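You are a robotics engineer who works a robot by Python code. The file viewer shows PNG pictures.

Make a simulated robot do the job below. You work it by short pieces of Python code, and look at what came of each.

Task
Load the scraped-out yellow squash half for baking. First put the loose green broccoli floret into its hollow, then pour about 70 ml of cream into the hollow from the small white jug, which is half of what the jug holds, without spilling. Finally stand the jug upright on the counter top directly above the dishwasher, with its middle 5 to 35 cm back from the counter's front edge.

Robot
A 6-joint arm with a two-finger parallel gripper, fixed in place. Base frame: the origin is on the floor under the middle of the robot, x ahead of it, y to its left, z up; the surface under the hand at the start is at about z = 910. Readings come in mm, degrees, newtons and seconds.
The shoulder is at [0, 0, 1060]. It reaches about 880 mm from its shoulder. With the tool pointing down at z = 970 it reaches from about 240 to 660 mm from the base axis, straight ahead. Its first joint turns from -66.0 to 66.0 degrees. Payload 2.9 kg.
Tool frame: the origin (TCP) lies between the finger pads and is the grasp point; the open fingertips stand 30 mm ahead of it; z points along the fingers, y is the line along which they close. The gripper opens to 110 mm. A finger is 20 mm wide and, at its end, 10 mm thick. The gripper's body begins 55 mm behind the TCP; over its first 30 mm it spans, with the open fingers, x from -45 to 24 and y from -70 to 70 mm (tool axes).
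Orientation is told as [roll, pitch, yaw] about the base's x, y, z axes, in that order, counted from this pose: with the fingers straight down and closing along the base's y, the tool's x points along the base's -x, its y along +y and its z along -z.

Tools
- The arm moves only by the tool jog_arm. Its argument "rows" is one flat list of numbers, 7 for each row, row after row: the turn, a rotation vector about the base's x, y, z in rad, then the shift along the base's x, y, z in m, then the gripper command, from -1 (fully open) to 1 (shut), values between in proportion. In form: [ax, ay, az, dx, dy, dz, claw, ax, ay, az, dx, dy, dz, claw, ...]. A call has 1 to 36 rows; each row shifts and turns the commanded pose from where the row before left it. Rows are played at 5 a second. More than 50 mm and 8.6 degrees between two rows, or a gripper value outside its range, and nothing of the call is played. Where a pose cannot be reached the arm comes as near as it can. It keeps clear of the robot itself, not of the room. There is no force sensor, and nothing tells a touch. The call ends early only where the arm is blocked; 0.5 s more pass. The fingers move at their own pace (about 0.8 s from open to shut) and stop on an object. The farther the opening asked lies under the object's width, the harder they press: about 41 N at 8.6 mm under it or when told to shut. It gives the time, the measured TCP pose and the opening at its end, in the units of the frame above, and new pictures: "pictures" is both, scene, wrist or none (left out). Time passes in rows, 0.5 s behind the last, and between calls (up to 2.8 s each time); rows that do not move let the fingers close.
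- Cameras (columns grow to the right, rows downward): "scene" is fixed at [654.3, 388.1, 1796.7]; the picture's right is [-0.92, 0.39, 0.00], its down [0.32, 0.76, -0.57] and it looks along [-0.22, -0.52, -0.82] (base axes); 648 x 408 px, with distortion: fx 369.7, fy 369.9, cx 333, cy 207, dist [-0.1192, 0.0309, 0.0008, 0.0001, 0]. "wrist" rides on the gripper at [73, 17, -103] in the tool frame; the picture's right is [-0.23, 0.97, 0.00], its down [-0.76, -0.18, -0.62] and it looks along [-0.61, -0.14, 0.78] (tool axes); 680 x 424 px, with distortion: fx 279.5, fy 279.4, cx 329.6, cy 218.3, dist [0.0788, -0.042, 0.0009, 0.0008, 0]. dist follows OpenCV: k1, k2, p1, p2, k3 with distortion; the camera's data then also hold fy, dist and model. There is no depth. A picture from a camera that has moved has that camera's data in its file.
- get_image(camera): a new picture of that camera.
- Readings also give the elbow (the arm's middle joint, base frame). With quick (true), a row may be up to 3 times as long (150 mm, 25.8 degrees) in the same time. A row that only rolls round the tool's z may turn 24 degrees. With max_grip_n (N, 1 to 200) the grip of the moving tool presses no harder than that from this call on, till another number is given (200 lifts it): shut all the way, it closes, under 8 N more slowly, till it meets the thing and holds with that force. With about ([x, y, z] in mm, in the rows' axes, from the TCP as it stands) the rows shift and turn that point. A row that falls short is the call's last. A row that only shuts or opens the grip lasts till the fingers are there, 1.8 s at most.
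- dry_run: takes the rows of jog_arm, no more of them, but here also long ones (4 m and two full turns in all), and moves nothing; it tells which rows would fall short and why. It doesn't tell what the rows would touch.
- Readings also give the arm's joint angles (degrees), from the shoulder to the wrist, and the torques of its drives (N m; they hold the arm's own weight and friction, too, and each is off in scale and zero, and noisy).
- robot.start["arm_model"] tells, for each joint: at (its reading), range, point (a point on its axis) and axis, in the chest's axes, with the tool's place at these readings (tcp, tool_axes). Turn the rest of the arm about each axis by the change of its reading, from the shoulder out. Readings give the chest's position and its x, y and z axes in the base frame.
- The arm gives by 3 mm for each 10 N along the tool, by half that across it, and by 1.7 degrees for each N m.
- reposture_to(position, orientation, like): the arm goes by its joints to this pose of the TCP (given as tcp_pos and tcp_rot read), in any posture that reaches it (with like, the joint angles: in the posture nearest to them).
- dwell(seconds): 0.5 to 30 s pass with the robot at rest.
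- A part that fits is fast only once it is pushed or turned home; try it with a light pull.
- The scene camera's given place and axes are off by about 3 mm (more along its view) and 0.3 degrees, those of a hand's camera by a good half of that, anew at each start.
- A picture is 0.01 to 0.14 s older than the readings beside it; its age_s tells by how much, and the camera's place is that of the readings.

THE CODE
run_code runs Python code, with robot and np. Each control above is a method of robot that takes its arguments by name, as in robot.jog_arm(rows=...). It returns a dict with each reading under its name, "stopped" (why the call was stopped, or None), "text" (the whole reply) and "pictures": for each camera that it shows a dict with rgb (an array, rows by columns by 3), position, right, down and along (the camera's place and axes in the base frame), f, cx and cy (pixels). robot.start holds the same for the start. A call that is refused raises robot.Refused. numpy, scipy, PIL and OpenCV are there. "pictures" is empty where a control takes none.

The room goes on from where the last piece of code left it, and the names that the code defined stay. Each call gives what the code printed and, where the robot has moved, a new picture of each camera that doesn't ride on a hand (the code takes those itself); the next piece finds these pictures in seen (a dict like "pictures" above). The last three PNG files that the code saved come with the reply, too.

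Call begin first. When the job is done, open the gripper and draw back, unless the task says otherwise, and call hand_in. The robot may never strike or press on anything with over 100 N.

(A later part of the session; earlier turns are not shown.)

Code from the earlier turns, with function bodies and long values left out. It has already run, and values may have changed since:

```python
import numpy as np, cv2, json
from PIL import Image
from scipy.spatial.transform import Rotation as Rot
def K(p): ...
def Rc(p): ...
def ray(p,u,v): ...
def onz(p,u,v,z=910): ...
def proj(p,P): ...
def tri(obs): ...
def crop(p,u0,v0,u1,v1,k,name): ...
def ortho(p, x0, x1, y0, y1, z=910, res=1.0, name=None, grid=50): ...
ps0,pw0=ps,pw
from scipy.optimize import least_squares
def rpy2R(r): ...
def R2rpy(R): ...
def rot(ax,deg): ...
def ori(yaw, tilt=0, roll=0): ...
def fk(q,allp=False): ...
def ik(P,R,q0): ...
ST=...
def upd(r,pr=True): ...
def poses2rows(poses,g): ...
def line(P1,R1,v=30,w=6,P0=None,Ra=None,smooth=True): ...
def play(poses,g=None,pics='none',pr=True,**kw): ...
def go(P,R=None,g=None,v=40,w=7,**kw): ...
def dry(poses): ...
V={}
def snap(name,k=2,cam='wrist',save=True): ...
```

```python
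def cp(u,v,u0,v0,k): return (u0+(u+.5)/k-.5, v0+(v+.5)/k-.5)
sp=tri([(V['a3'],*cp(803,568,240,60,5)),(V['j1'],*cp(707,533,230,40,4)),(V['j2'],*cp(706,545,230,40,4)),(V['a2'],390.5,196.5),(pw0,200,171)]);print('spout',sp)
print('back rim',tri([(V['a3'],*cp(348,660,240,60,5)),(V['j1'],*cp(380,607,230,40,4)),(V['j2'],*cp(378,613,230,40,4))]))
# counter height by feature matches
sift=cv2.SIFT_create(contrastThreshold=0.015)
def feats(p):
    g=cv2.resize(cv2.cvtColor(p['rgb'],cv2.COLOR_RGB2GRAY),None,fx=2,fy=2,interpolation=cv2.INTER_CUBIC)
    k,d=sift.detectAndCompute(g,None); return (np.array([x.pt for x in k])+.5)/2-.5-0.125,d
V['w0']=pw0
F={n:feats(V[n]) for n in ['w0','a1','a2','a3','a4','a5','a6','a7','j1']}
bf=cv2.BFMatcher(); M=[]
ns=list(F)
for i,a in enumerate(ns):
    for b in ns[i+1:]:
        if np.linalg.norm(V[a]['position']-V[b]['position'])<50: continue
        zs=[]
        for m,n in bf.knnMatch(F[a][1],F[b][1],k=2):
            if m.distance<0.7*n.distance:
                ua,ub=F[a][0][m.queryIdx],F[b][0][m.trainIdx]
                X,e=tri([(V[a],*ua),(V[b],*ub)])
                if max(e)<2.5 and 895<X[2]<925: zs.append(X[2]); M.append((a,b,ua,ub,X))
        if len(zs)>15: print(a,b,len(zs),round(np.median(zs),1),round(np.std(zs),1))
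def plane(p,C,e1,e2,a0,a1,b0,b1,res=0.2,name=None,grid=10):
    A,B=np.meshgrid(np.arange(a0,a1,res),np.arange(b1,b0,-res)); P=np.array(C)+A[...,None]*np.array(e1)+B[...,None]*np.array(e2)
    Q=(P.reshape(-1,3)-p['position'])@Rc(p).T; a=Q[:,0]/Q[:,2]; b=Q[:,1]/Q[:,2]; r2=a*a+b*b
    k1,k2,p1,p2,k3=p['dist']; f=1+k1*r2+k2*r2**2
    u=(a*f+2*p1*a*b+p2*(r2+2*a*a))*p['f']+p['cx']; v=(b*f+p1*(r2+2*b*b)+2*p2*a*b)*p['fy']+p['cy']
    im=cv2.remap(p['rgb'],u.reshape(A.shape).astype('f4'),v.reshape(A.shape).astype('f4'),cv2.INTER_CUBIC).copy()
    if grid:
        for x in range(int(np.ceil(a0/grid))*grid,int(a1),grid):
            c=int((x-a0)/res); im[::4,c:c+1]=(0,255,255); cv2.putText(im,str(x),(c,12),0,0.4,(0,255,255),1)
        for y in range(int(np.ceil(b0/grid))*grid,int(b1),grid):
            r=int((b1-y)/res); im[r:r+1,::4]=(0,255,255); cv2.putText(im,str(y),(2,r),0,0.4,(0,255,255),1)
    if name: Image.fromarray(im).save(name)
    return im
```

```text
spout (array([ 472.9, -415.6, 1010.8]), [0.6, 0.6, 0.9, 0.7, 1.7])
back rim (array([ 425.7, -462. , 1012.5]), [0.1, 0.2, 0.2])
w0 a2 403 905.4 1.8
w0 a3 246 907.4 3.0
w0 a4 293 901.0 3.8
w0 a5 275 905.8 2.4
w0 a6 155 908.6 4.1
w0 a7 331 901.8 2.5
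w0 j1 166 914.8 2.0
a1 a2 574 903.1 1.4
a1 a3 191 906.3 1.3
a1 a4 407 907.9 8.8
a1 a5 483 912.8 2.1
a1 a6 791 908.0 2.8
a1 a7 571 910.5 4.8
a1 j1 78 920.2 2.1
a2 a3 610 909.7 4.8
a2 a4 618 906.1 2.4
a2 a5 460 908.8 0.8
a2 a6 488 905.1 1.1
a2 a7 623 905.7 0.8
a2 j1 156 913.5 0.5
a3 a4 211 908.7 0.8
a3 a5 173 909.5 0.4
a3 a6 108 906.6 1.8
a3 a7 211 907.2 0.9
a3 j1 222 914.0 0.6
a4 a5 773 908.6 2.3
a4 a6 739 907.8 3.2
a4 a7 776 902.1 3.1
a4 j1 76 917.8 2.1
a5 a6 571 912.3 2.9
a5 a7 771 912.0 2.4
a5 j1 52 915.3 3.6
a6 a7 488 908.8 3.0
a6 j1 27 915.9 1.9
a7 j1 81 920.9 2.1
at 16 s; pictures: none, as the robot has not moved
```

```python
pw0['tcp']=np.array(robot.start['tcp_pos']);pw0['Rt']=rpy2R([0,0,0])
def und(p,uv):
    x=cv2.undistortPointsIter(np.array(uv,float).reshape(-1,1,2),K(p),np.array(p['dist'],float),None,None,(3,50,1e-9))[:,0]
    return np.c_[x,np.ones(len(x))]
def feats2(p,mask=None):
    g=cv2.resize(cv2.cvtColor(p['rgb'],cv2.COLOR_RGB2GRAY),None,fx=2,fy=2,interpolation=cv2.INTER_CUBIC)
    k,d=sift.detectAndCompute(g,None); return (np.array([x.pt for x in k])-0.25+.5)/2-.5,d
def orthofe(p,box=(150,800,-650,100)):
    x0,x1,y0,y1=box; res=0.6
    im=ortho(p,x0,x1,y0,y1,909,res,None,0); g=cv2.cvtColor(im,cv2.COLOR_RGB2GRAY)
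    k,d=sift.detectAndCompute(g,None); pt=np.array([x.pt for x in k])-0.25
    P=np.c_[x1-pt[:,1]*res,y1-pt[:,0]*res,np.full(len(pt),909.)]
    ok=(P[:,0]-P[:,1]>440)
    return P[ok],d[ok]
def pairs(names):
    FF={n:orthofe(V[n]) for n in names}; out=[]
    for i,a in enumerate(names):
        for b in names[i+1:]:
            ia=[];ib=[]
            for m,n in bf.knnMatch(FF[a][1],FF[b][1],k=2):
                if m.distance<0.7*n.distance and np.linalg.norm(FF[a][0][m.queryIdx]-FF[b][0][m.trainIdx])<10: ia.append(m.queryIdx);ib.append(m.trainIdx)
            if len(ia)<20: continue
            A,B=FF[a][0][ia],FF[b][0][ib]
            H,inl=cv2.findHomography(A[:,:2],B[:,:2],cv2.RANSAC,0.8); inl=np.where(inl[:,0]>0)[0]
            if len(inl)<15: continue
            inl=np.random.permutation(inl)[:120]
            out.append((a,b,und(V[a],proj(V[a],A[inl])),und(V[b],proj(V[b],B[inl]))))
    return out
def adj(p,he,d=np.zeros(6)):
    R=Rc(p).T; q=dict(p)
    Rn=Rot.from_rotvec(np.radians(d[3:])).as_matrix()@R@Rot.from_rotvec(np.radians(he[3:])).as_matrix()
    q['position']=p['position']+R@he[:3]+d[:3]; q['right'],q['down'],q['along']=Rn.T; return q
def bundle(names,PR):
    def f(x):
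        he=x[:6];z=x[6];C={n:adj(V[n],he,x[7+6*i:13+6*i]) for i,n in enumerate(names)};r=[]
        for a,b,xa,xb in PR:
            da=xa@Rc(C[a]);P=C[a]['position']+da*((z-C[a]['position'][2])/da[:,2])[:,None]
            Q=(P-C[b]['position'])@Rc(C[b]).T; r.append(((Q[:,:2]/Q[:,2:]-xb[:,:2])*280/0.6).ravel())
        r.append(he/np.array([2,2,2,.2,.2,.2])); r.append((x[7:].reshape(-1,6)/np.array([.6,.6,.6,.15,.15,.15])).ravel())
        return np.concatenate(r)
    x0=np.zeros(7+6*len(names));x0[6]=910
    s=least_squares(f,x0,loss='soft_l1',f_scale=2);x=s.x
    with np.printoptions(precision=2): print('he',x[:6],'z',x[6],'rms',np.sqrt(np.mean(s.fun**2))*.6); print(x[7:].reshape(-1,6))
    return x[:6],x[6],{n:adj(V[n],x[:6],x[7+6*i:13+6*i]) for i,n in enumerate(names)}
names=['w0','a1','a2','a3','a4','a5','a6','a7','j1','j2']
PR=pairs(names);print([(a,b,len(x)) for a,b,x,y in PR])
HE,Z0,C=bundle(names,PR)
sp=tri([(C['a3'],*cp(803,568,240,60,5)),(C['j1'],*cp(707,533,230,40,4)),(C['j2'],*cp(706,545,230,40,4)),(C['a2'],390.5,196.5),(C['w0'],200,171)]);print('spout',sp)
br=tri([(C['a3'],*cp(348,660,240,60,5)),(C['j1'],*cp(380,607,230,40,4)),(C['j2'],*cp(378,613,230,40,4))]);print(br)
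print('sq bottom',tri([(C['a1'],339,117),(C['a4'],355,75.5),(C['a5'],355,64.5)]))
print('rim brown',tri([(C['a2'],352,36),(C['a4'],335,152),(C['a5'],341,157.5)]))
```

```text
[('w0', 'a1', 120), ('w0', 'a2', 120), ('w0', 'a3', 120), ('w0', 'a4', 120), ('w0', 'a5', 120), ('w0', 'a6', 120), ('w0', 'a7', 120), ('w0', 'j1', 120), ('w0', 'j2', 120), ('a1', 'a2', 120), ('a1', 'a3', 120), ('a1', 'a4', 120), ('a1', 'a5', 120), ('a1', 'a6', 120), ('a1', 'a7', 120), ('a1', 'j1', 101), ('a1', 'j2', 62), ('a2', 'a3', 120), ('a2', 'a4', 120), ('a2', 'a5', 120), ('a2', 'a6', 120), ('a2', 'a7', 120), ('a2', 'j1', 120), ('a2', 'j2', 120), ('a3', 'a4', 120), ('a3', 'a5', 120), ('a3', 'a6', 120), ('a3', 'a7', 120), ('a3', 'j1', 120), ('a3', 'j2', 120), ('a4', 'a5', 120), ('a4', 'a6', 120), ('a4', 'a7', 120), ('a4', 'j1', 99), ('a4', 'j2', 67), ('a5', 'a6', 120), ('a5', 'a7', 120), ('a5', 'j1', 120), ('a5', 'j2', 103), ('a6', 'a7', 120), ('a6', 'j1', 57), ('a7', 'j1', 120), ('a7', 'j2', 77), ('j1', 'j2', 120)]
he [-0.92  0.8  -4.8   0.06  0.16 -0.  ] z 912.2287223937078 rms 0.21065225033925478
[[ 0.33 -0.02  0.2   0.07  0.04 -0.  ]
 [ 0.33 -0.1  -0.17  0.01  0.01  0.06]
 [-0.34  0.34 -0.52  0.05 -0.05 -0.03]
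 [ 0.08 -0.24 -0.09  0.02 -0.01  0.04]
 [-1.09  0.49  0.64 -0.01  0.05  0.06]
 [ 0.26  0.3  -0.18 -0.04  0.01  0.06]
 [ 0.4  -0.8   0.02  0.   -0.02  0.05]
 [ 0.41  0.24  0.59 -0.   -0.01  0.01]
 [-0.25 -0.08  0.12 -0.01 -0.07 -0.08]
 [-0.37 -0.23 -0.58  0.06 -0.06 -0.05]]
spout (array([ 473. , -415.2, 1011. ]), [0.2, 0.3, 0.2, 0.2, 0.2])
(array([ 425.4, -463. , 1012.1]), [0.2, 0.6, 0.4])
sq bottom (array([ 344.6, -267.9,  913.8]), [0.5, 0.2, 0.7])
rim brown (array([ 365.8, -322.2,  967.8]), [0.9, 0.7, 1.6])
at 16 s; pictures: none, as the robot has not moved
```

```python
S=np.array([1,1,0])/2**.5; N=np.array([1,-1,0])/2**.5; Z=np.array([0,0,1.])
J=np.array([445,-443,Z0])
a=plane(C['a3'],J+100*Z,S,N,-70,60,-50,50,0.15,'c.png')
b=plane(C['j2'],J,S,Z,-70,60,-15,115,0.13,'d.png')
```

```text
at 16 s; pictures: c.png, d.png
```

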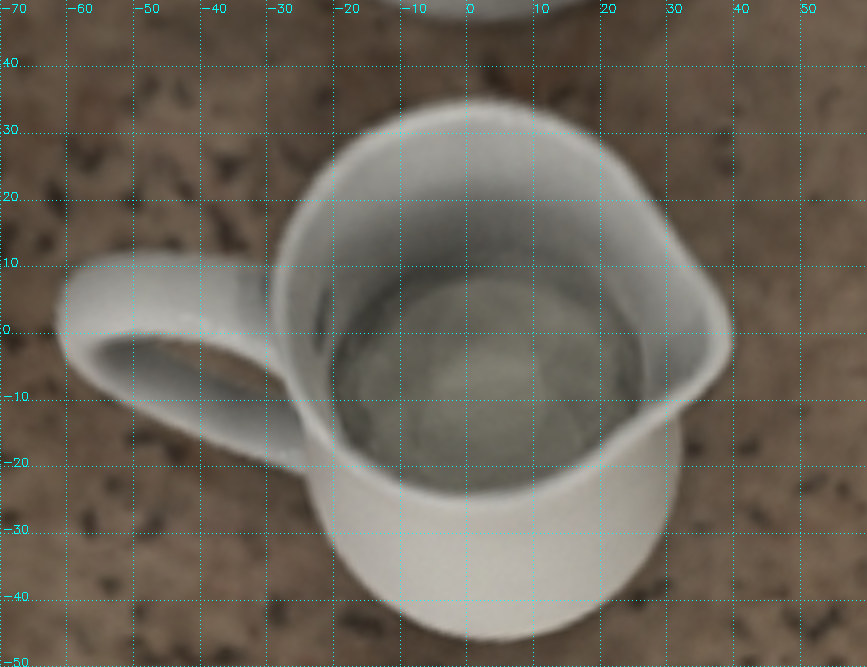

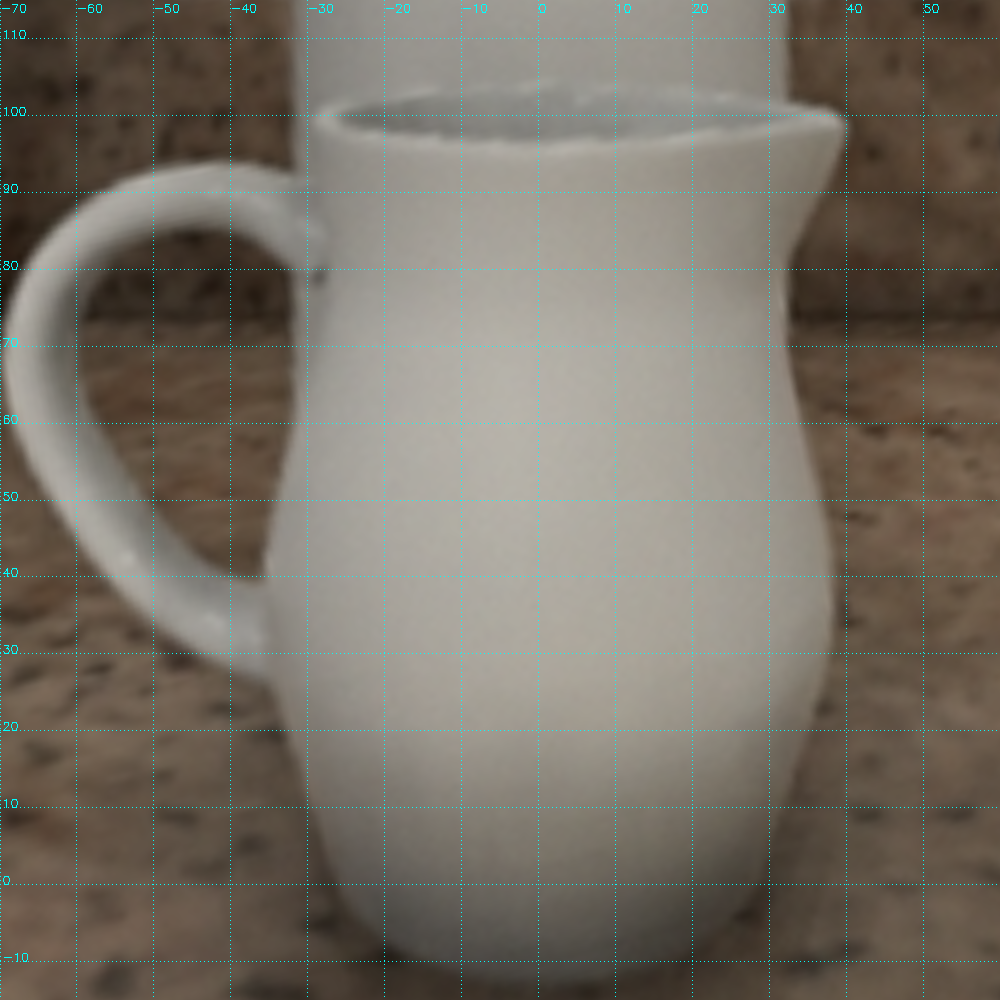

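```python
go((380,-350,1100),ori(-42,25))
go((600,-245,1060),ori(-22,20)); snap('b1',save=False)
go((640,-258,990),ori(-22,25)); snap('b2')
for n in('b1','b2'): C[n]=adj(V[n],HE)
print(proj(C['b1'],[673,-269,925]),proj(C['b2'],[673,-269,925]))
a=ortho(C['b1'],620,730,-325,-215,925,0.2,None,20);b=ortho(C['b2'],620,730,-325,-215,925,0.2,None,20)
Image.fromarray(np.hstack([a,b])).save('c.png')
```

```text
t 17.7 pos [380.8, -350.0, 1100.5] rot [0.2, -25.1, -42.1] w 109.7 q [42.9, 17.8, 0.0, 99.6, -0.7, 37.5, -0.3] tq [0.55, -10.56, 0.79, -5.87, -0.14, -0.27, 0.1] stop None err [0.8 0.  0.5] 0.21
t 20.1 pos [600.4, -244.0, 1059.0] rot [0.0, -20.1, -21.9] w 109.7 q [22.2, 42.9, 0.0, 63.6, -0.2, 53.4, -0.3] tq [0.18, -16.7, 0.84, -5.88, -0.14, -0.34, 0.06] stop None err [ 0.4  1.  -1. ] 0.14
t 21.4 pos [640.6, -258.6, 989.0] rot [-0.1, -24.8, -21.9] w 109.7 q [21.8, 51.7, 0.0, 60.8, 0.1, 42.7, -0.1] tq [0.21, -18.19, 0.79, -5.75, -0.05, -0.42, 0.03] stop None err [ 0.6 -0.6 -1. ] 0.23
[[341.  131.2]] [[334.5 145.2]]
at 22 s; pictures: scene, b2.png, c.png
```

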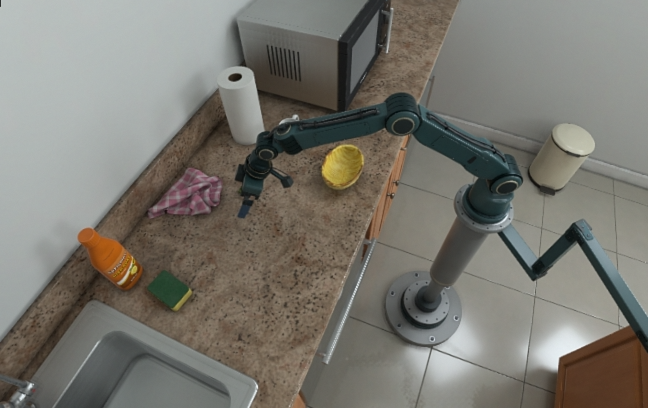

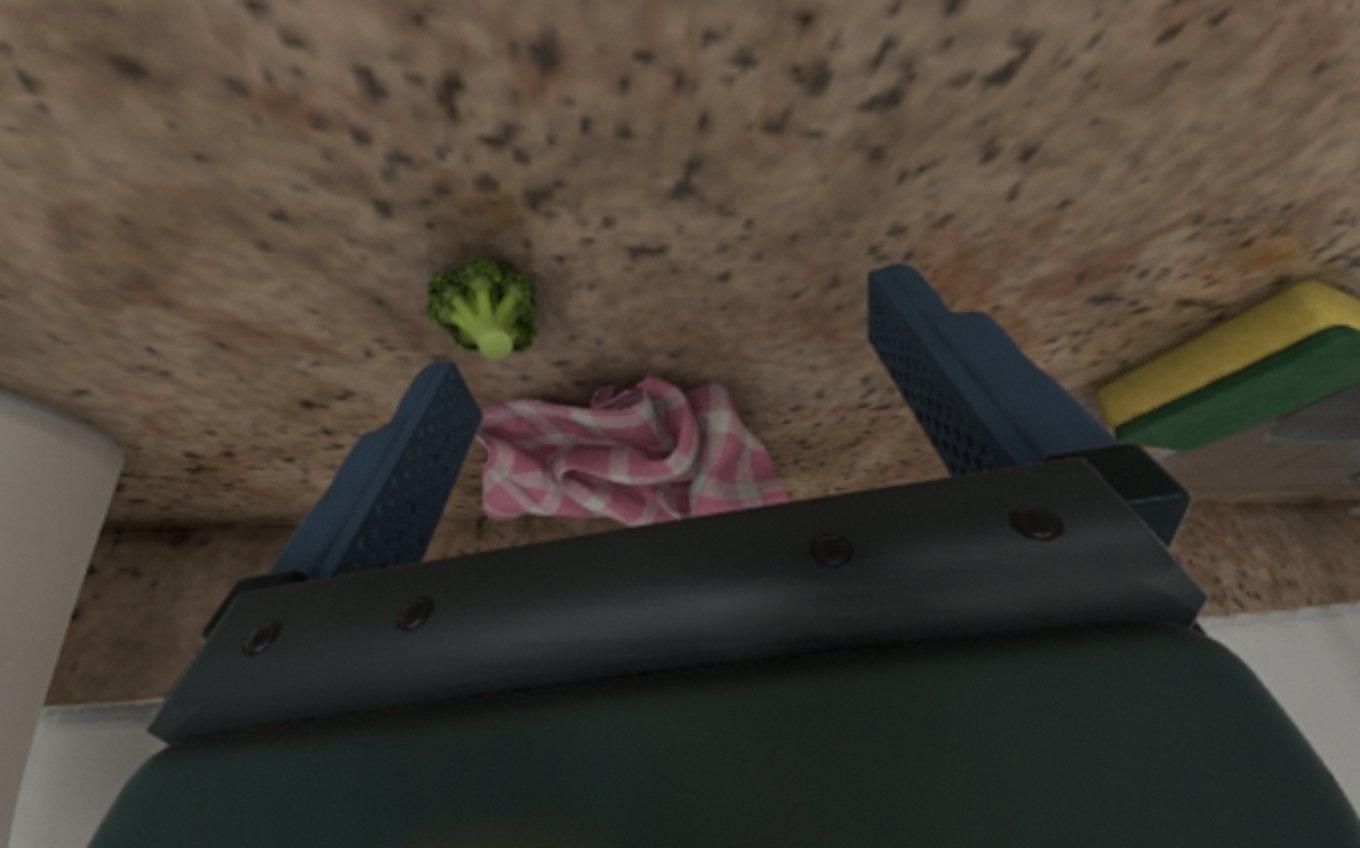

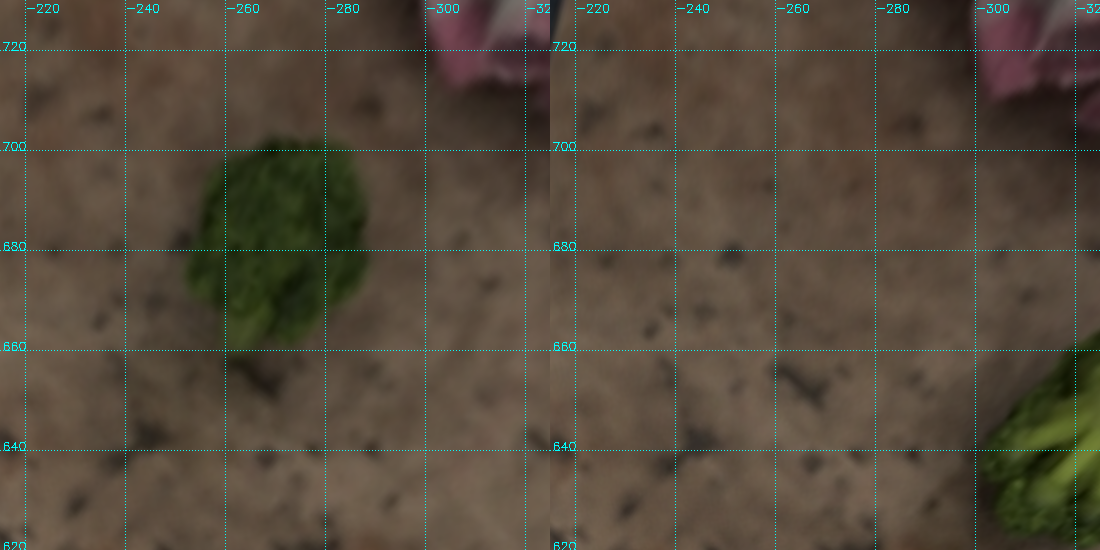

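```python
upd(robot.dwell(seconds=1.0)); snap('b3',save=False)
go((590,-285,1040),ori(-26,18)); snap('b4')
for n in('b3','b4'): C[n]=adj(V[n],HE)
ims=[ortho(C[n],590,720,-370,-240,925,0.25,None,20) for n in('b1','b2','b3','b4')]
Image.fromarray(np.vstack([np.hstack(ims[:2]),np.hstack(ims[2:])])).save('c.png')
```

```text
t 23.8 pos [640.3, -258.8, 989.3] rot [-0.1, -24.8, -21.9] w 109.7 q [21.9, 51.6, 0.0, 60.9, 0.1, 42.7, -0.2] tq [0.02, -17.57, 0.67, -5.88, -0.04, -0.35, 0.02] stop None err [ 0.3 -0.8 -0.7] 0.23
t 24.8 pos [589.7, -283.5, 1040.4] rot [0.2, -18.1, -26.1] w 109.7 q [25.8, 46.0, 0.0, 61.0, -0.3, 54.9, 0.5] tq [-0.11, -16.68, 0.78, -5.81, 0.05, -0.3, -0.03] stop None err [-0.3  1.5  0.4] 0.22
at 25 s; pictures: scene, b4.png, c.png
```

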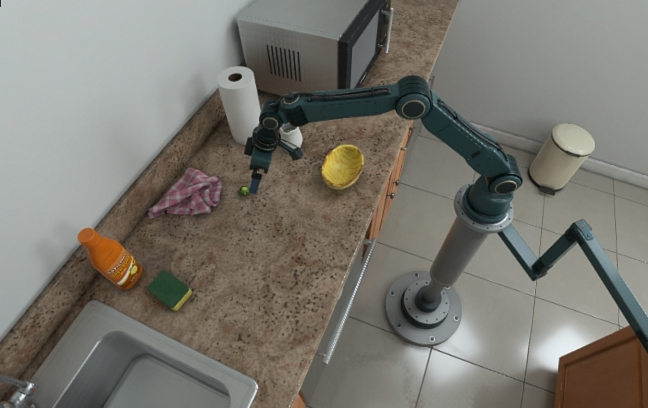

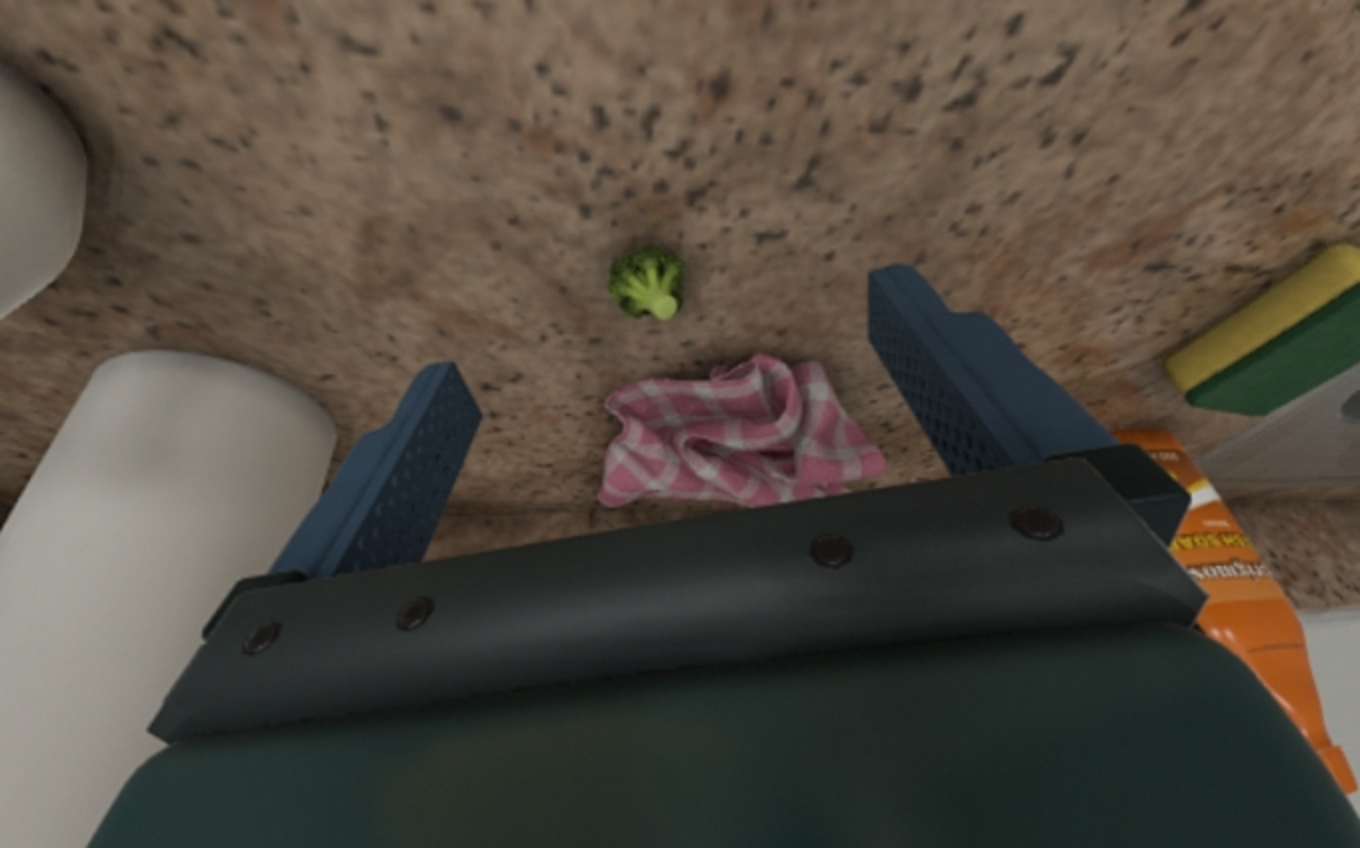

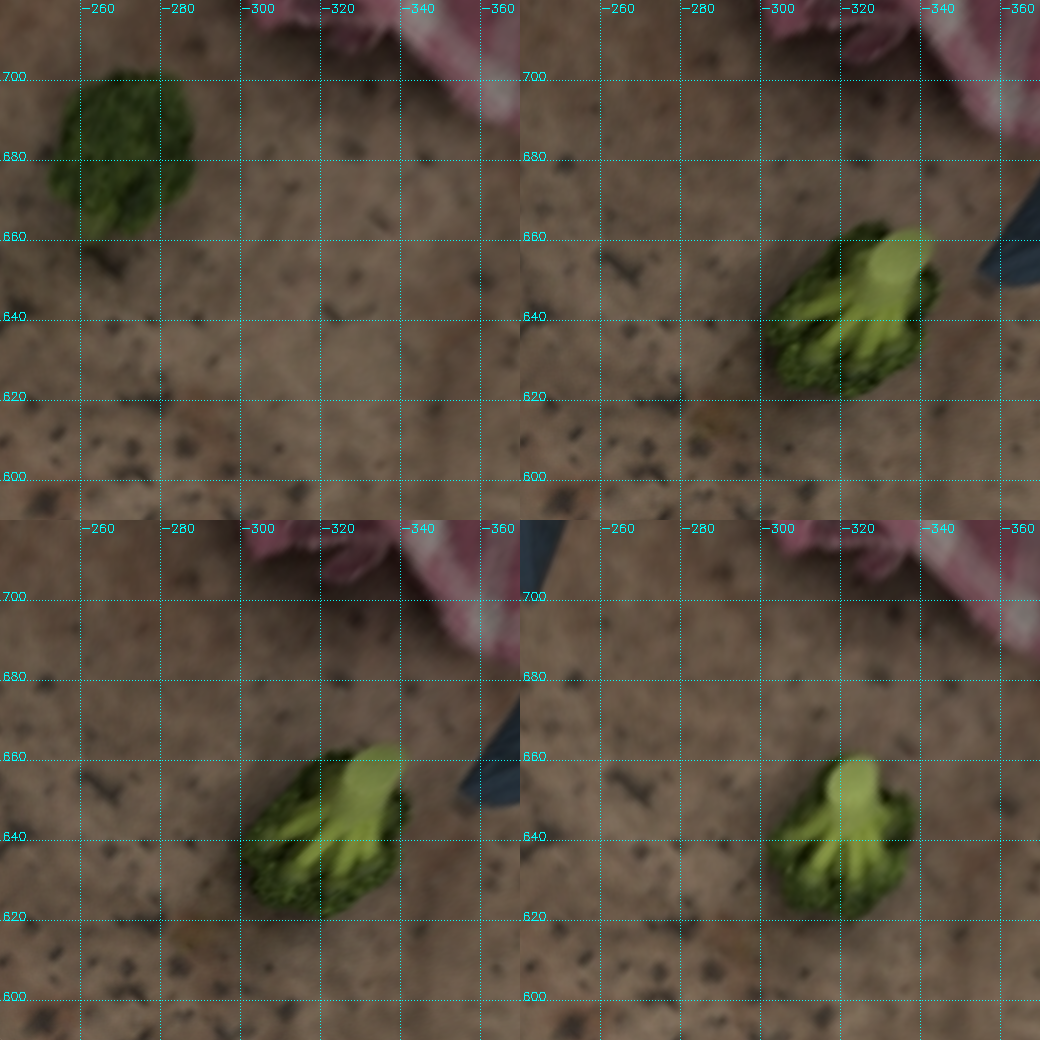

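```python
print('stem top',tri([(C['b3'],*proj(C['b3'],[656.5,-333,925])[0]),(C['b4'],*proj(C['b4'],[653.5,-323,925])[0])]))
print('crown',tri([(C['b3'],*proj(C['b3'],[641,-321,925])[0]),(C['b4'],*proj(C['b4'],[639,-320,925])[0])]))
def gw(w): return float(1-2*w/110)
Rb=ori(-26,18); B=np.array([638,-319,925.]); zb=Rb[:,2]
Pb=B-23*zb; print(Pb, ik(Pb,Rb,ST['q']))
go(Pb-45*zb,Rb,g=gw(70),v=25); snap('b5')
C['b5']=adj(V['b5'],HE); ortho(C['b5'],590,720,-370,-240,925,0.25,'c.png',20);
```

```text
stem top (array([ 638.7, -313.1,  944.6]), [0.5, 0.5])
crown (array([ 639. , -319.5,  926.4]), [0.8, 0.8])
[ 631.6 -315.9  946.9] (array([26.7, 62. ,  0. , 45.9, -0.4, 54. , -0.4]), 1.609584305733253e-13)
t 26.1 pos [619.4, -310.6, 989.2] rot [0.2, -18.1, -26.1] w 70.0 q [26.8, 56.2, 0.0, 50.1, -0.9, 55.6, 0.0] tq [0.0, -18.24, 0.74, -5.51, -0.02, -0.33, 0.01] stop None err [ 0.3 -0.8 -0.5] 0.22
at 26 s; pictures: scene, b5.png, c.png
```

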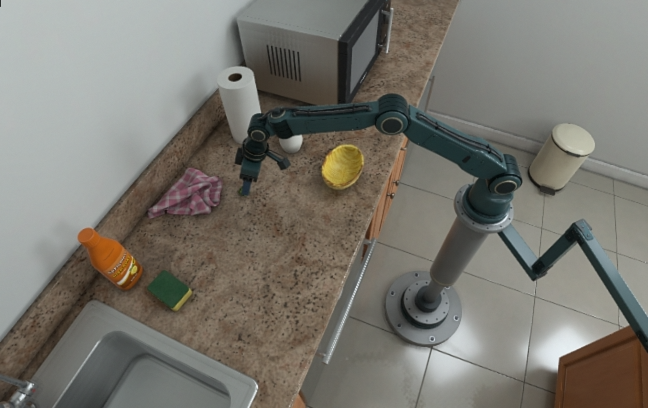

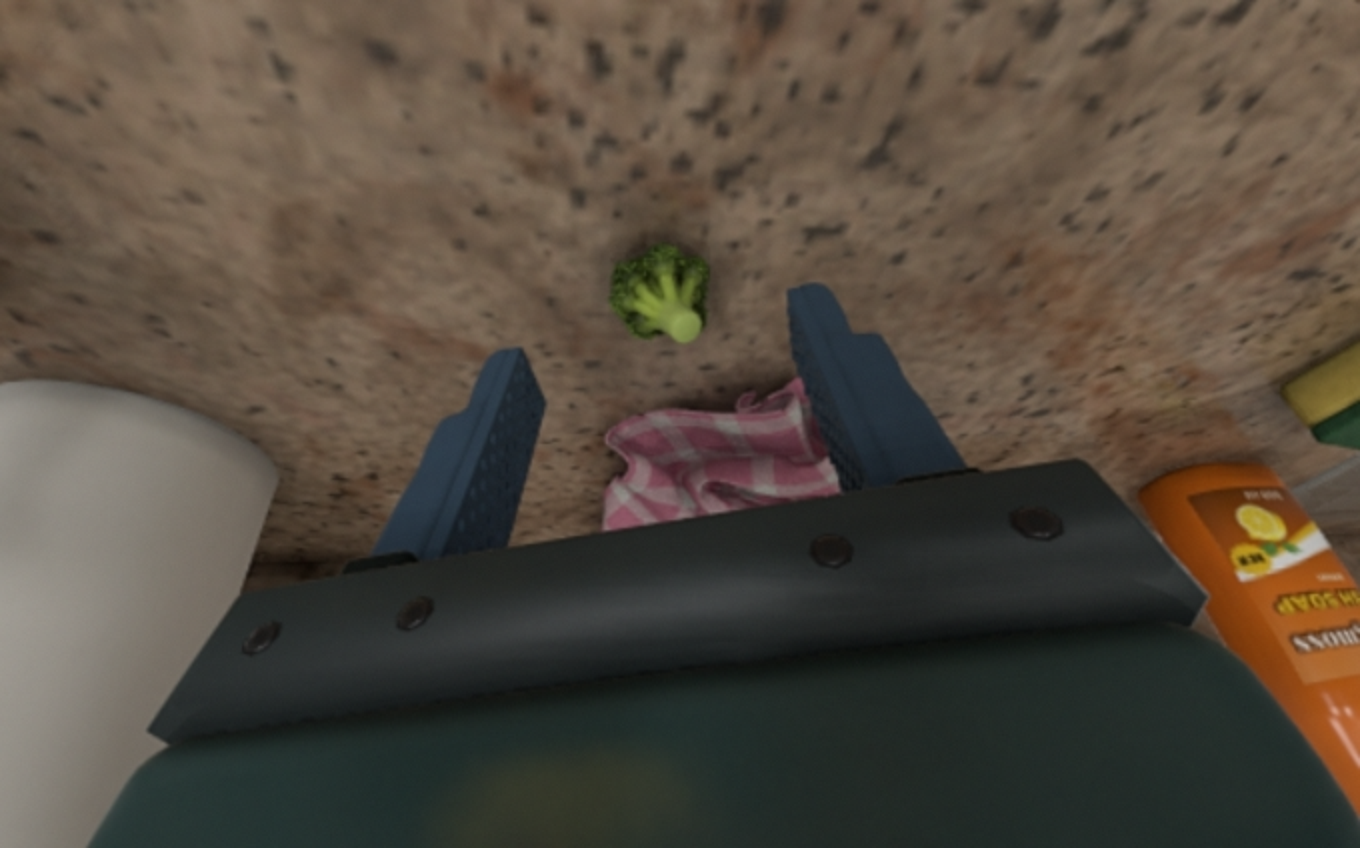

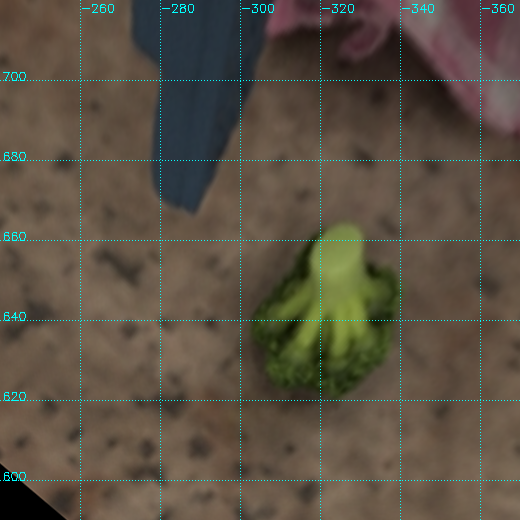

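```python
def hold(n,g=None,**kw): return play([(ST['P'],ST['R'])]*n,g,**kw)
go(Pb+np.array([0.5,0,0.5]),Rb,v=15); snap('b6',save=False)
hold(8,g=1.0,max_grip_n=7); snap('b7',save=False)
go(ST['P']+[-10,5,70],v=20); snap('b8',save=False)
Image.fromarray(np.hstack([V[n]['rgb'][80:280,220:440] for n in('b6','b7','b8')])).resize((1320,400),Image.BICUBIC).save('c.png')
```

```text
t 27.5 pos [632.5, -316.2, 948.6] rot [0.2, -18.1, -26.1] w 70.0 q [26.7, 61.9, 0.0, 46.1, -0.8, 53.9, 0.0] tq [0.14, -19.19, 0.72, -5.69, -0.05, -0.29, 0.04] stop None err [ 0.4 -0.3  1.2] 0.22
t 32.0 pos [632.6, -316.2, 948.9] rot [0.2, -18.2, -26.1] w 32.8 q [26.7, 61.9, 0.0, 46.1, -0.8, 53.8, 0.0] tq [0.12, -18.78, 0.82, -5.94, -0.04, -0.22, 0.03] stop None err [ 0.5 -0.3  1.5] 0.28
t 33.7 pos [621.4, -310.1, 1017.2] rot [0.2, -18.1, -26.1] w 32.8 q [26.7, 55.9, 0.0, 45.6, -0.9, 60.4, 0.2] tq [-0.19, -18.34, 0.77, -5.94, 0.05, -0.27, 0.0] stop None err [-0.7  0.8 -0.2] 0.22
at 34 s; pictures: scene, c.png
```

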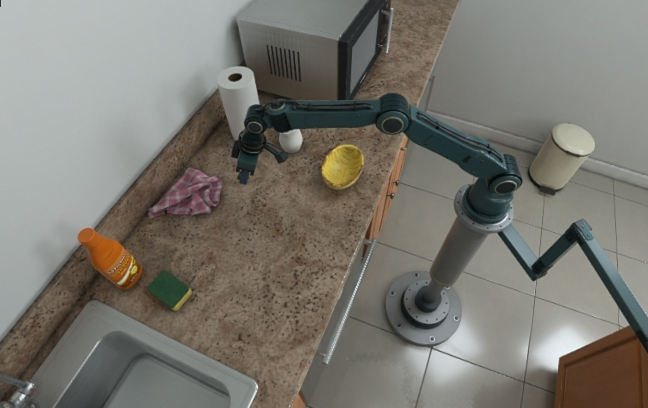

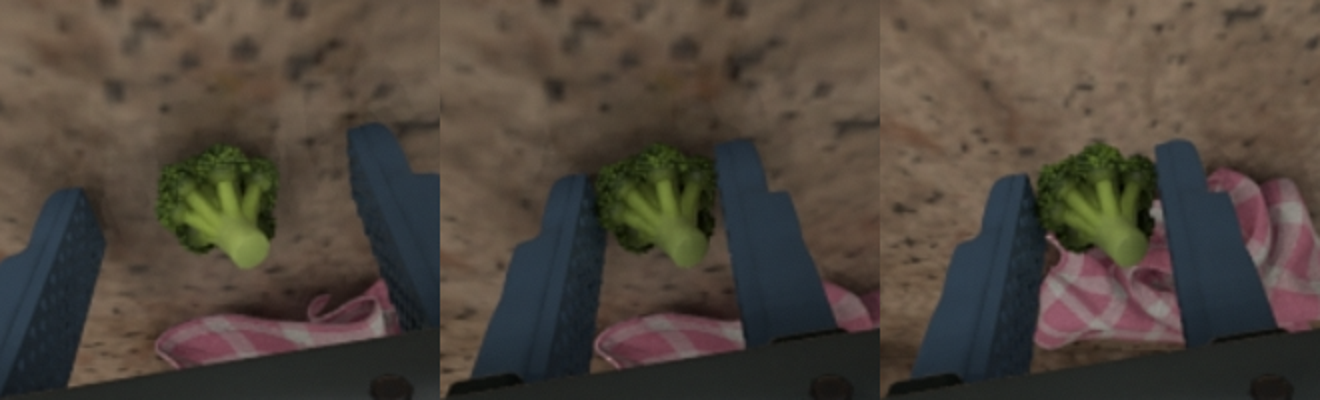

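```python
Q=np.array([344.,-268,0])
vs=['a1','a4','a5','a6','a7']
zs=np.arange(906,976,1.0); cost=[]
for z in zs:
    L=[]
    for n in vs:
        im=plane(C[n],[Q[0],Q[1],z],S,N,-90,90,-70,70,0.5,None,0).astype('f4'); valid=(im.sum(2)>0).astype('f4')
        g=im.mean(2); g=g-cv2.GaussianBlur(g,(0,0),5); L.append((g,cv2.erode(valid,np.ones((15,15)))))
    num=0;den=1e-3
    for i in range(len(L)):
        for j in range(i+1,len(L)):
            a,b=L[i][0],L[j][0];w=L[i][1]*L[j][1]; G=lambda x:cv2.GaussianBlur(x,(0,0),6)
            num=num+w*G(a*b)/np.sqrt(G(a*a)*G(b*b)+1e-2); den=den+w
    cost.append(num/den)
cost=np.array(cost); D=zs[cost.argmax(0)]; conf=cost.max(0)
A_=np.arange(-90,90,.5);B_=np.arange(70,-70,-.5)
print('     ',A_[20:-10:20])
for r in range(20,270,20): print(B_[r],(D[r,20:-10:20]-Z0).round().astype(int))
im=cv2.applyColorMap(((D-906)/70*255).astype('u1'),cv2.COLORMAP_JET)[...,::-1]
a=plane(C['a1'],[Q[0],Q[1],967],S,N,-90,90,-70,70,0.25,None,20)
Image.fromarray(np.hstack([a,cv2.resize(im,None,fx=2,fy=2)])).save('c.png')
```

```text
[-80. -70. -60. -50. -40. -30. -20. -10.   0.  10.  20.  30.  40.  50.
  60.  70.  80.]
60.0 [-1  7 12 -6 21 52 54 56 54 52 51 55 55 34 11 55 -1]
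50.0 [12 46 54 56 56 51 51 35 52 51 40 55 57 56 54 37 -5]
40.0 [60 57 57 56 36 28 29 24 22 22 24 29 33 55 56 55 19]
30.0 [56 57 44 29 21 18 17 14 13 14 15 16 26 30 55 57 57]
20.0 [57 56 27 22 16 13 10 10 10  9 10 12 17 25 31 53 57]
10.0 [57 53 24 19 12 10  8  8  8  7  8 10 14 21 27 39 56]
0.0 [56 45 28 19 13  9  8  8  6  7  8  9 14 20 24 51 55]
-10.0 [57 54 28 20 14 10  8  8  8  8  8 10 14 20 25 40 54]
-20.0 [56 57 33 23 17 13 11 10 10 10 11 13 17 24 30 53 54]
-30.0 [54 57 54 31 24 20 17 15 14 15 17 18 24 27 53 54 12]
-40.0 [ 1 53 54 55 37 32 25 24 21 25 29 31 53 53 57 60  2]
-50.0 [52 62 54 54 56 55 56 41 40 56 55 54 58 57 34  5  8]
-60.0 [ 0 47 63 54 48 51 51 43 34 48 41 52 46  6 -6 -6 -6]
at 34 s; pictures: c.png
```

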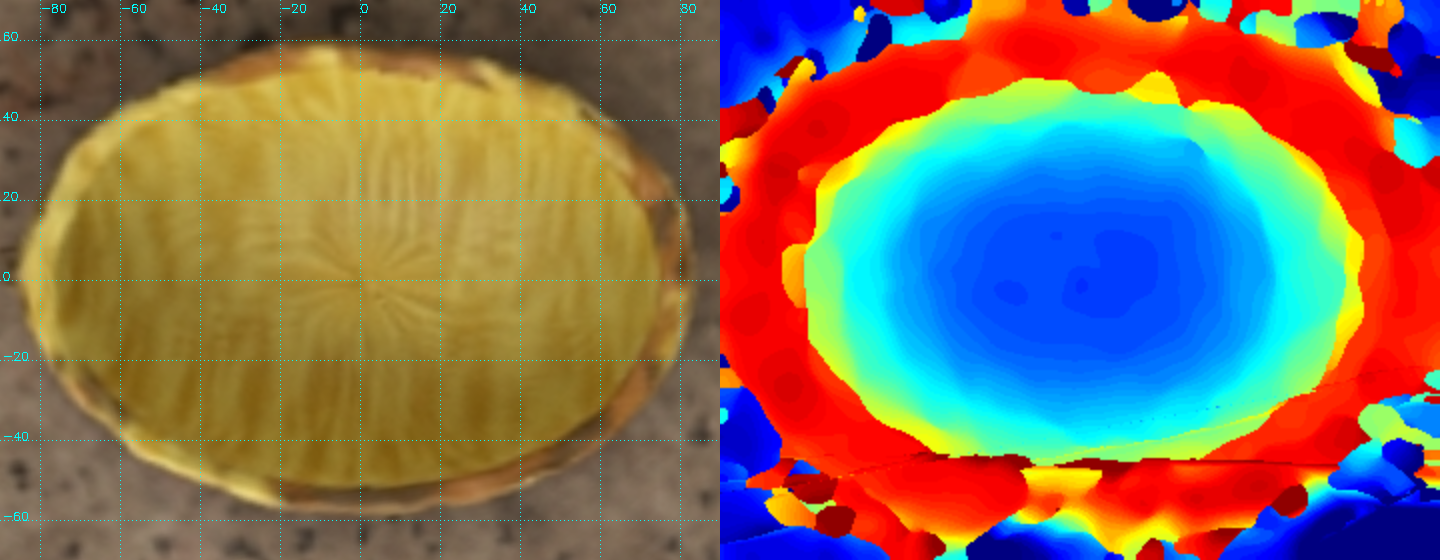

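```python
Dsq=D.copy()
go((560,-280,1050),ori(-28,12),v=30)
Rq=ori(-45,0); Pq=Q+8*S
go((Pq[0],Pq[1],1040),Rq,v=30); snap('q1',save=False)
go((Pq[0],Pq[1],960),Rq,v=15); snap('q2')
```

```text
t 35.0 pos [561.6, -280.0, 1050.0] rot [0.3, -11.9, -27.9] w 32.8 q [26.6, 44.2, 0.0, 61.4, -0.1, 62.5, 1.3] tq [0.22, -16.14, 0.72, -6.1, -0.12, -0.08, 0.09] stop None err [1.6 0.  0. ] 0.35
t 37.9 pos [350.9, -263.2, 1040.6] rot [-0.1, -0.3, -45.1] w 32.8 q [36.8, 21.5, 0.0, 102.3, 0.2, 56.0, 8.0] tq [-0.23, -11.18, 0.58, -4.94, 0.05, 0.03, -0.02] stop None err [ 1.2 -0.9  0.6] 0.33
t 40.1 pos [349.1, -263.2, 959.9] rot [-0.1, -0.2, -44.9] w 32.8 q [36.8, 28.5, 0.0, 108.1, 0.1, 43.2, 8.0] tq [0.24, -11.55, 0.79, -4.42, -0.05, 0.05, 0.04] stop None err [-0.6 -0.9 -0.1] 0.24
at 40 s; pictures: scene, q2.png
```

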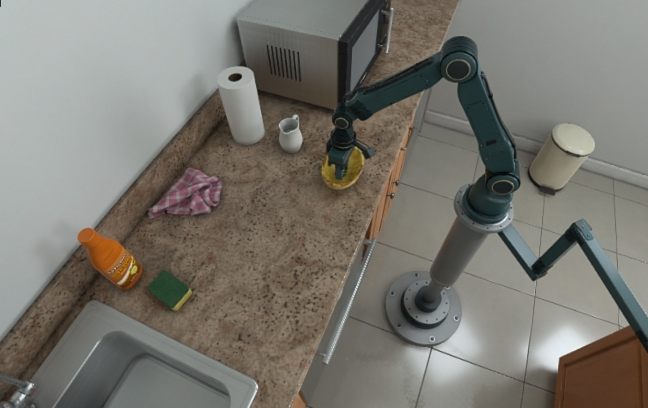

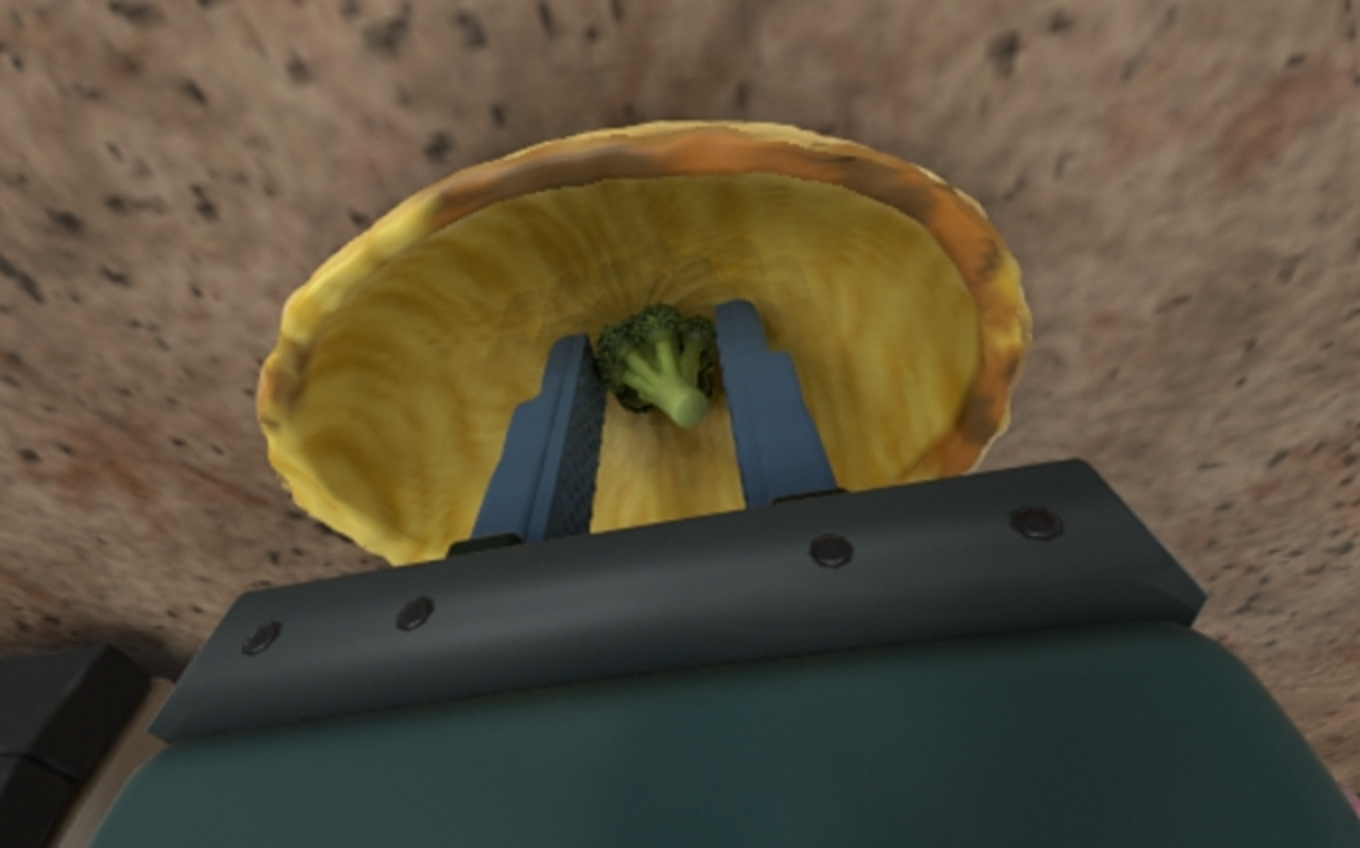

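```python
go(ST['P']+[0,0,-2],v=2)
hold(4,g=gw(48))
go(ST['P']+[0,0,110],v=20)
go((352,-285,1120),ori(-45,-12),g=gw(48)); snap('q3')
```

```text
t 40.7 pos [351.1, -262.7, 959.6] rot [-0.1, -0.2, -44.9] w 32.8 q [36.8, 28.7, 0.0, 108.1, 0.1, 43.0, 8.0] tq [0.1, -10.87, 0.87, -4.21, -0.06, -0.14, 0.02] stop None err [ 1.4 -0.4  1.6] 0.24
t 42.1 pos [349.8, -262.7, 956.8] rot [-0.1, -0.2, -44.9] w 47.7 q [36.8, 28.8, 0.0, 108.2, 0.1, 42.8, 8.0] tq [0.11, -12.2, 0.87, -4.37, -0.06, 0.07, 0.01] stop None err [ 0.1 -0.4 -1.2] 0.24
t 44.6 pos [348.9, -261.0, 1067.8] rot [-0.1, -0.2, -44.9] w 47.7 q [36.8, 19.4, 0.0, 99.9, 0.2, 60.5, 8.0] tq [0.1, -10.86, 0.63, -5.38, -0.05, 0.17, 0.03] stop None err [-0.8  1.3 -0.2] 0.24
t 45.7 pos [351.5, -283.5, 1120.3] rot [0.2, 11.9, -44.9] w 47.7 q [41.1, 25.9, 0.0, 80.5, -12.7, 85.3, 16.3] tq [0.66, -11.86, 0.74, -5.69, -0.16, 0.32, 0.05] stop None err [-0.5  1.5  0.3] 0.23
at 46 s; pictures: scene, q3.png
```

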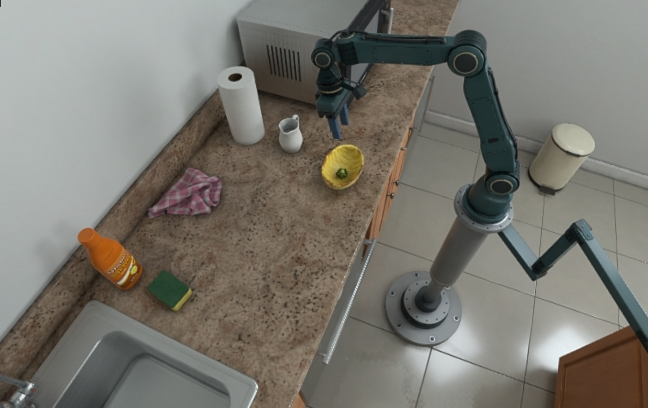

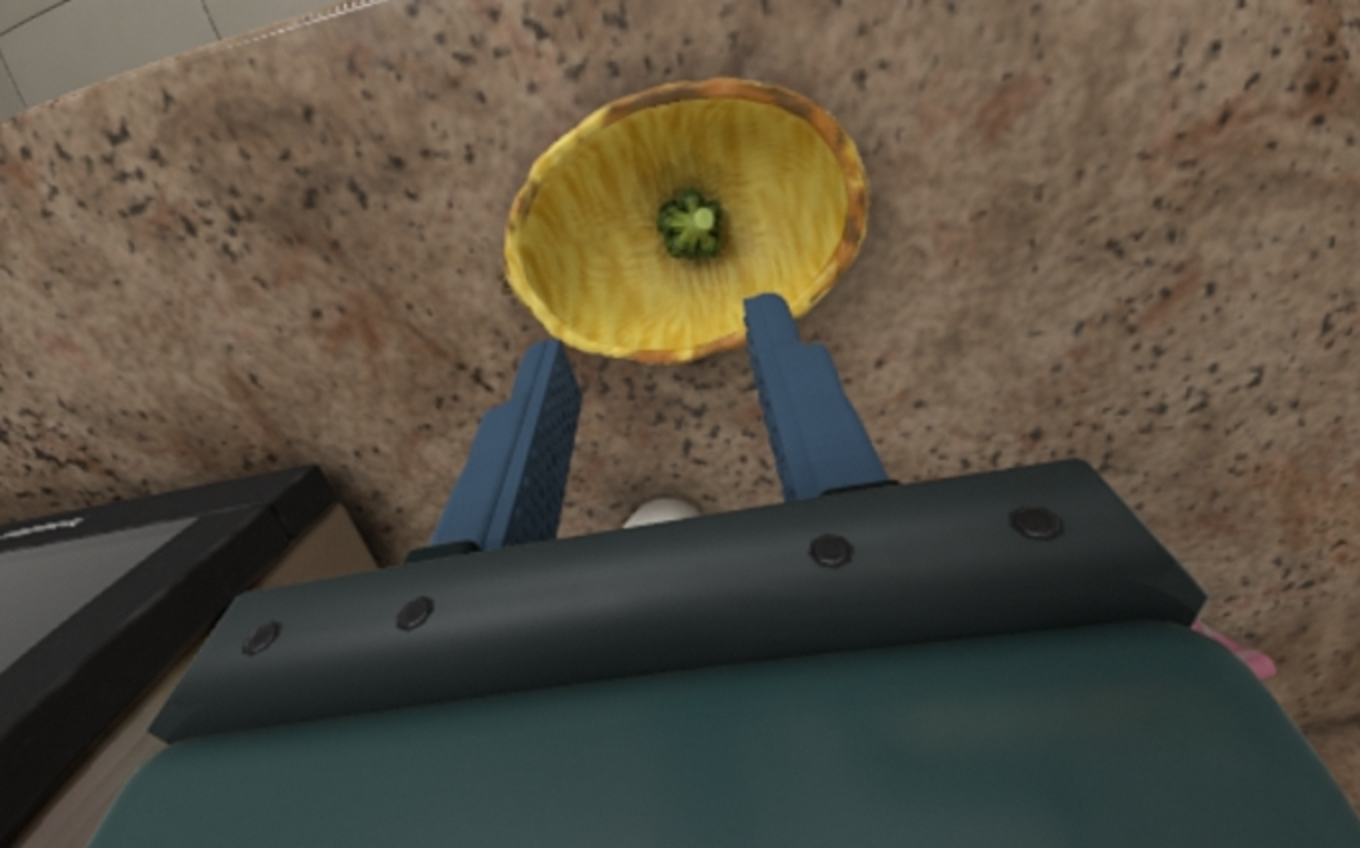

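```python
from scipy.interpolate import PchipInterpolator, CubicSpline
from scipy.ndimage import map_coordinates
zn=np.array([0,8,18,28,38,48,58,68,78,88,100.]); rn=np.array([25,29.5,33.5,36.2,37,35.8,33.2,30.8,29.3,29,30.])
JC=np.array([449,-445.6,Z0]); SH=53.
def sil(p,c,rn,zz):
    cs=CubicSpline(zn,rn); r=cs(zz); dr=cs(zz,1); o=p['position']-c; d=np.hypot(o[0],o[1]); a0=np.arctan2(o[1],o[0])
    cosv=(r+dr*(o[2]-zz))/d; out=[]
    for sg in(1,-1):
        a=a0+sg*np.arccos(np.clip(cosv,-1,1)); P=c+np.c_[r*np.cos(a),r*np.sin(a),zz]
        nrm=np.c_[np.cos(a),np.sin(a),-dr]; nrm/=np.linalg.norm(nrm,axis=1)[:,None]
        out.append((P,nrm,np.abs(cosv)<1,np.degrees(a)))
    return out
def edges(p,c,rn,zz):
    E=[]; im=p['rgb'].astype('f4'); g=im[...,2]*1.0
    for k,(P,nr,ok,a) in enumerate(sil(p,c,rn,zz)):
        u=proj(p,P); n=proj(p,P+nr)-u; sc=np.linalg.norm(n,axis=1); n/=sc[:,None]
        for i in range(len(zz)):
            if not ok[i]: continue
            t=np.arange(-4,4.01,.1); pr=map_coordinates(g,[u[i,1]+t*n[i,1],u[i,0]+t*n[i,0]],order=3)
            gr=-np.gradient(pr); j=gr[10:-10].argmax()+10
            if pr[j-10]-pr[j+10]>18 and 12<j<68: E.append((k,zz[i],u[i]+t[j]*n[i]))
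    return E
vs=['j1','j2','a3','a2','w0']; zz=np.arange(2,76,1.)
c=JC.copy(); r_=rn.copy()
for it in range(3):
    EE={n:edges(C[n],c,r_,zz) for n in vs}
    def f(x):
        cc=np.array([x[0],x[1],Z0]); out=[]
        for n in vs:
            s=sil(C[n],cc,x[2:],zz)
            for k in(0,1):
                e=[q for q in EE[n] if q[0]==k]
                if not e: continue
                idx=[int(q[1]-2) for q in e]; P=s[k][0][idx]; nr=s[k][1][idx]
                u=proj(C[n],P); nn=proj(C[n],P+nr)-u; nn/=np.linalg.norm(nn,axis=1)[:,None]
                out.append(((np.array([q[2] for q in e])-u)*nn).sum(1))
        out.append((x[2:]-rn)*0.3); return np.concatenate(out)
    s=least_squares(f,np.r_[c[:2],r_],loss='cauchy',f_scale=0.3); c[:2]=s.x[:2]; r_=s.x[2:]
    print(c,r_,np.median(np.abs(s.fun)),{n:len(EE[n]) for n in vs})
def draw(p,pts,box,k):
    u0,v0,u1,v1=box; im=np.array(Image.fromarray(p['rgb']).crop(box).resize(((u1-u0)*k,(v1-v0)*k),Image.BICUBIC))
    for P,col in pts:
        for u in proj(p,P): cv2.circle(im,(int((u[0]-u0+.5)*k),int((u[1]-v0+.5)*k)),1,col,-1)
    return im
def circ(c,r,z,n=60): a=np.linspace(0,2*np.pi,n); return c+np.c_[r*np.cos(a),r*np.sin(a),0*a+z]
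ims=[]
for n in('j2','j1'):
    s=sil(C[n],c,r_,np.arange(0,100,2.)); ims.append(draw(C[n],[(s[0][0][s[0][2]],(255,0,0)),(s[1][0][s[1][2]],(255,0,0)),(circ(c,r_[0],0),(0,255,0)),(circ(c,30,100),(0,255,0))],(260,40,420,220),5))
Image.fromarray(np.hstack(ims)).save('c.png')
JC=c.copy(); RN=r_.copy()
```

```text
[ 449.1 -445.4  912.2] [25.5 29.8 33.5 36.2 37.2 36.2 33.6 31.5 29.8 29.1 30. ] 0.1840996657865157 {'j1': 141, 'j2': 120, 'a3': 36, 'a2': 42, 'w0': 113}
[ 448.9 -445.3  912.2] [25.7 29.9 33.3 36.1 37.2 36.2 33.6 31.5 29.9 29.1 30. ] 0.17550189640105351 {'j1': 138, 'j2': 120, 'a3': 37, 'a2': 43, 'w0': 116}
[ 448.8 -445.1  912.2] [25.8 29.9 33.1 36.1 37.2 36.2 33.6 31.5 29.8 29.1 30. ] 0.1510654433714521 {'j1': 140, 'j2': 120, 'a3': 35, 'a2': 40, 'w0': 118}
at 46 s; pictures: c.png
```

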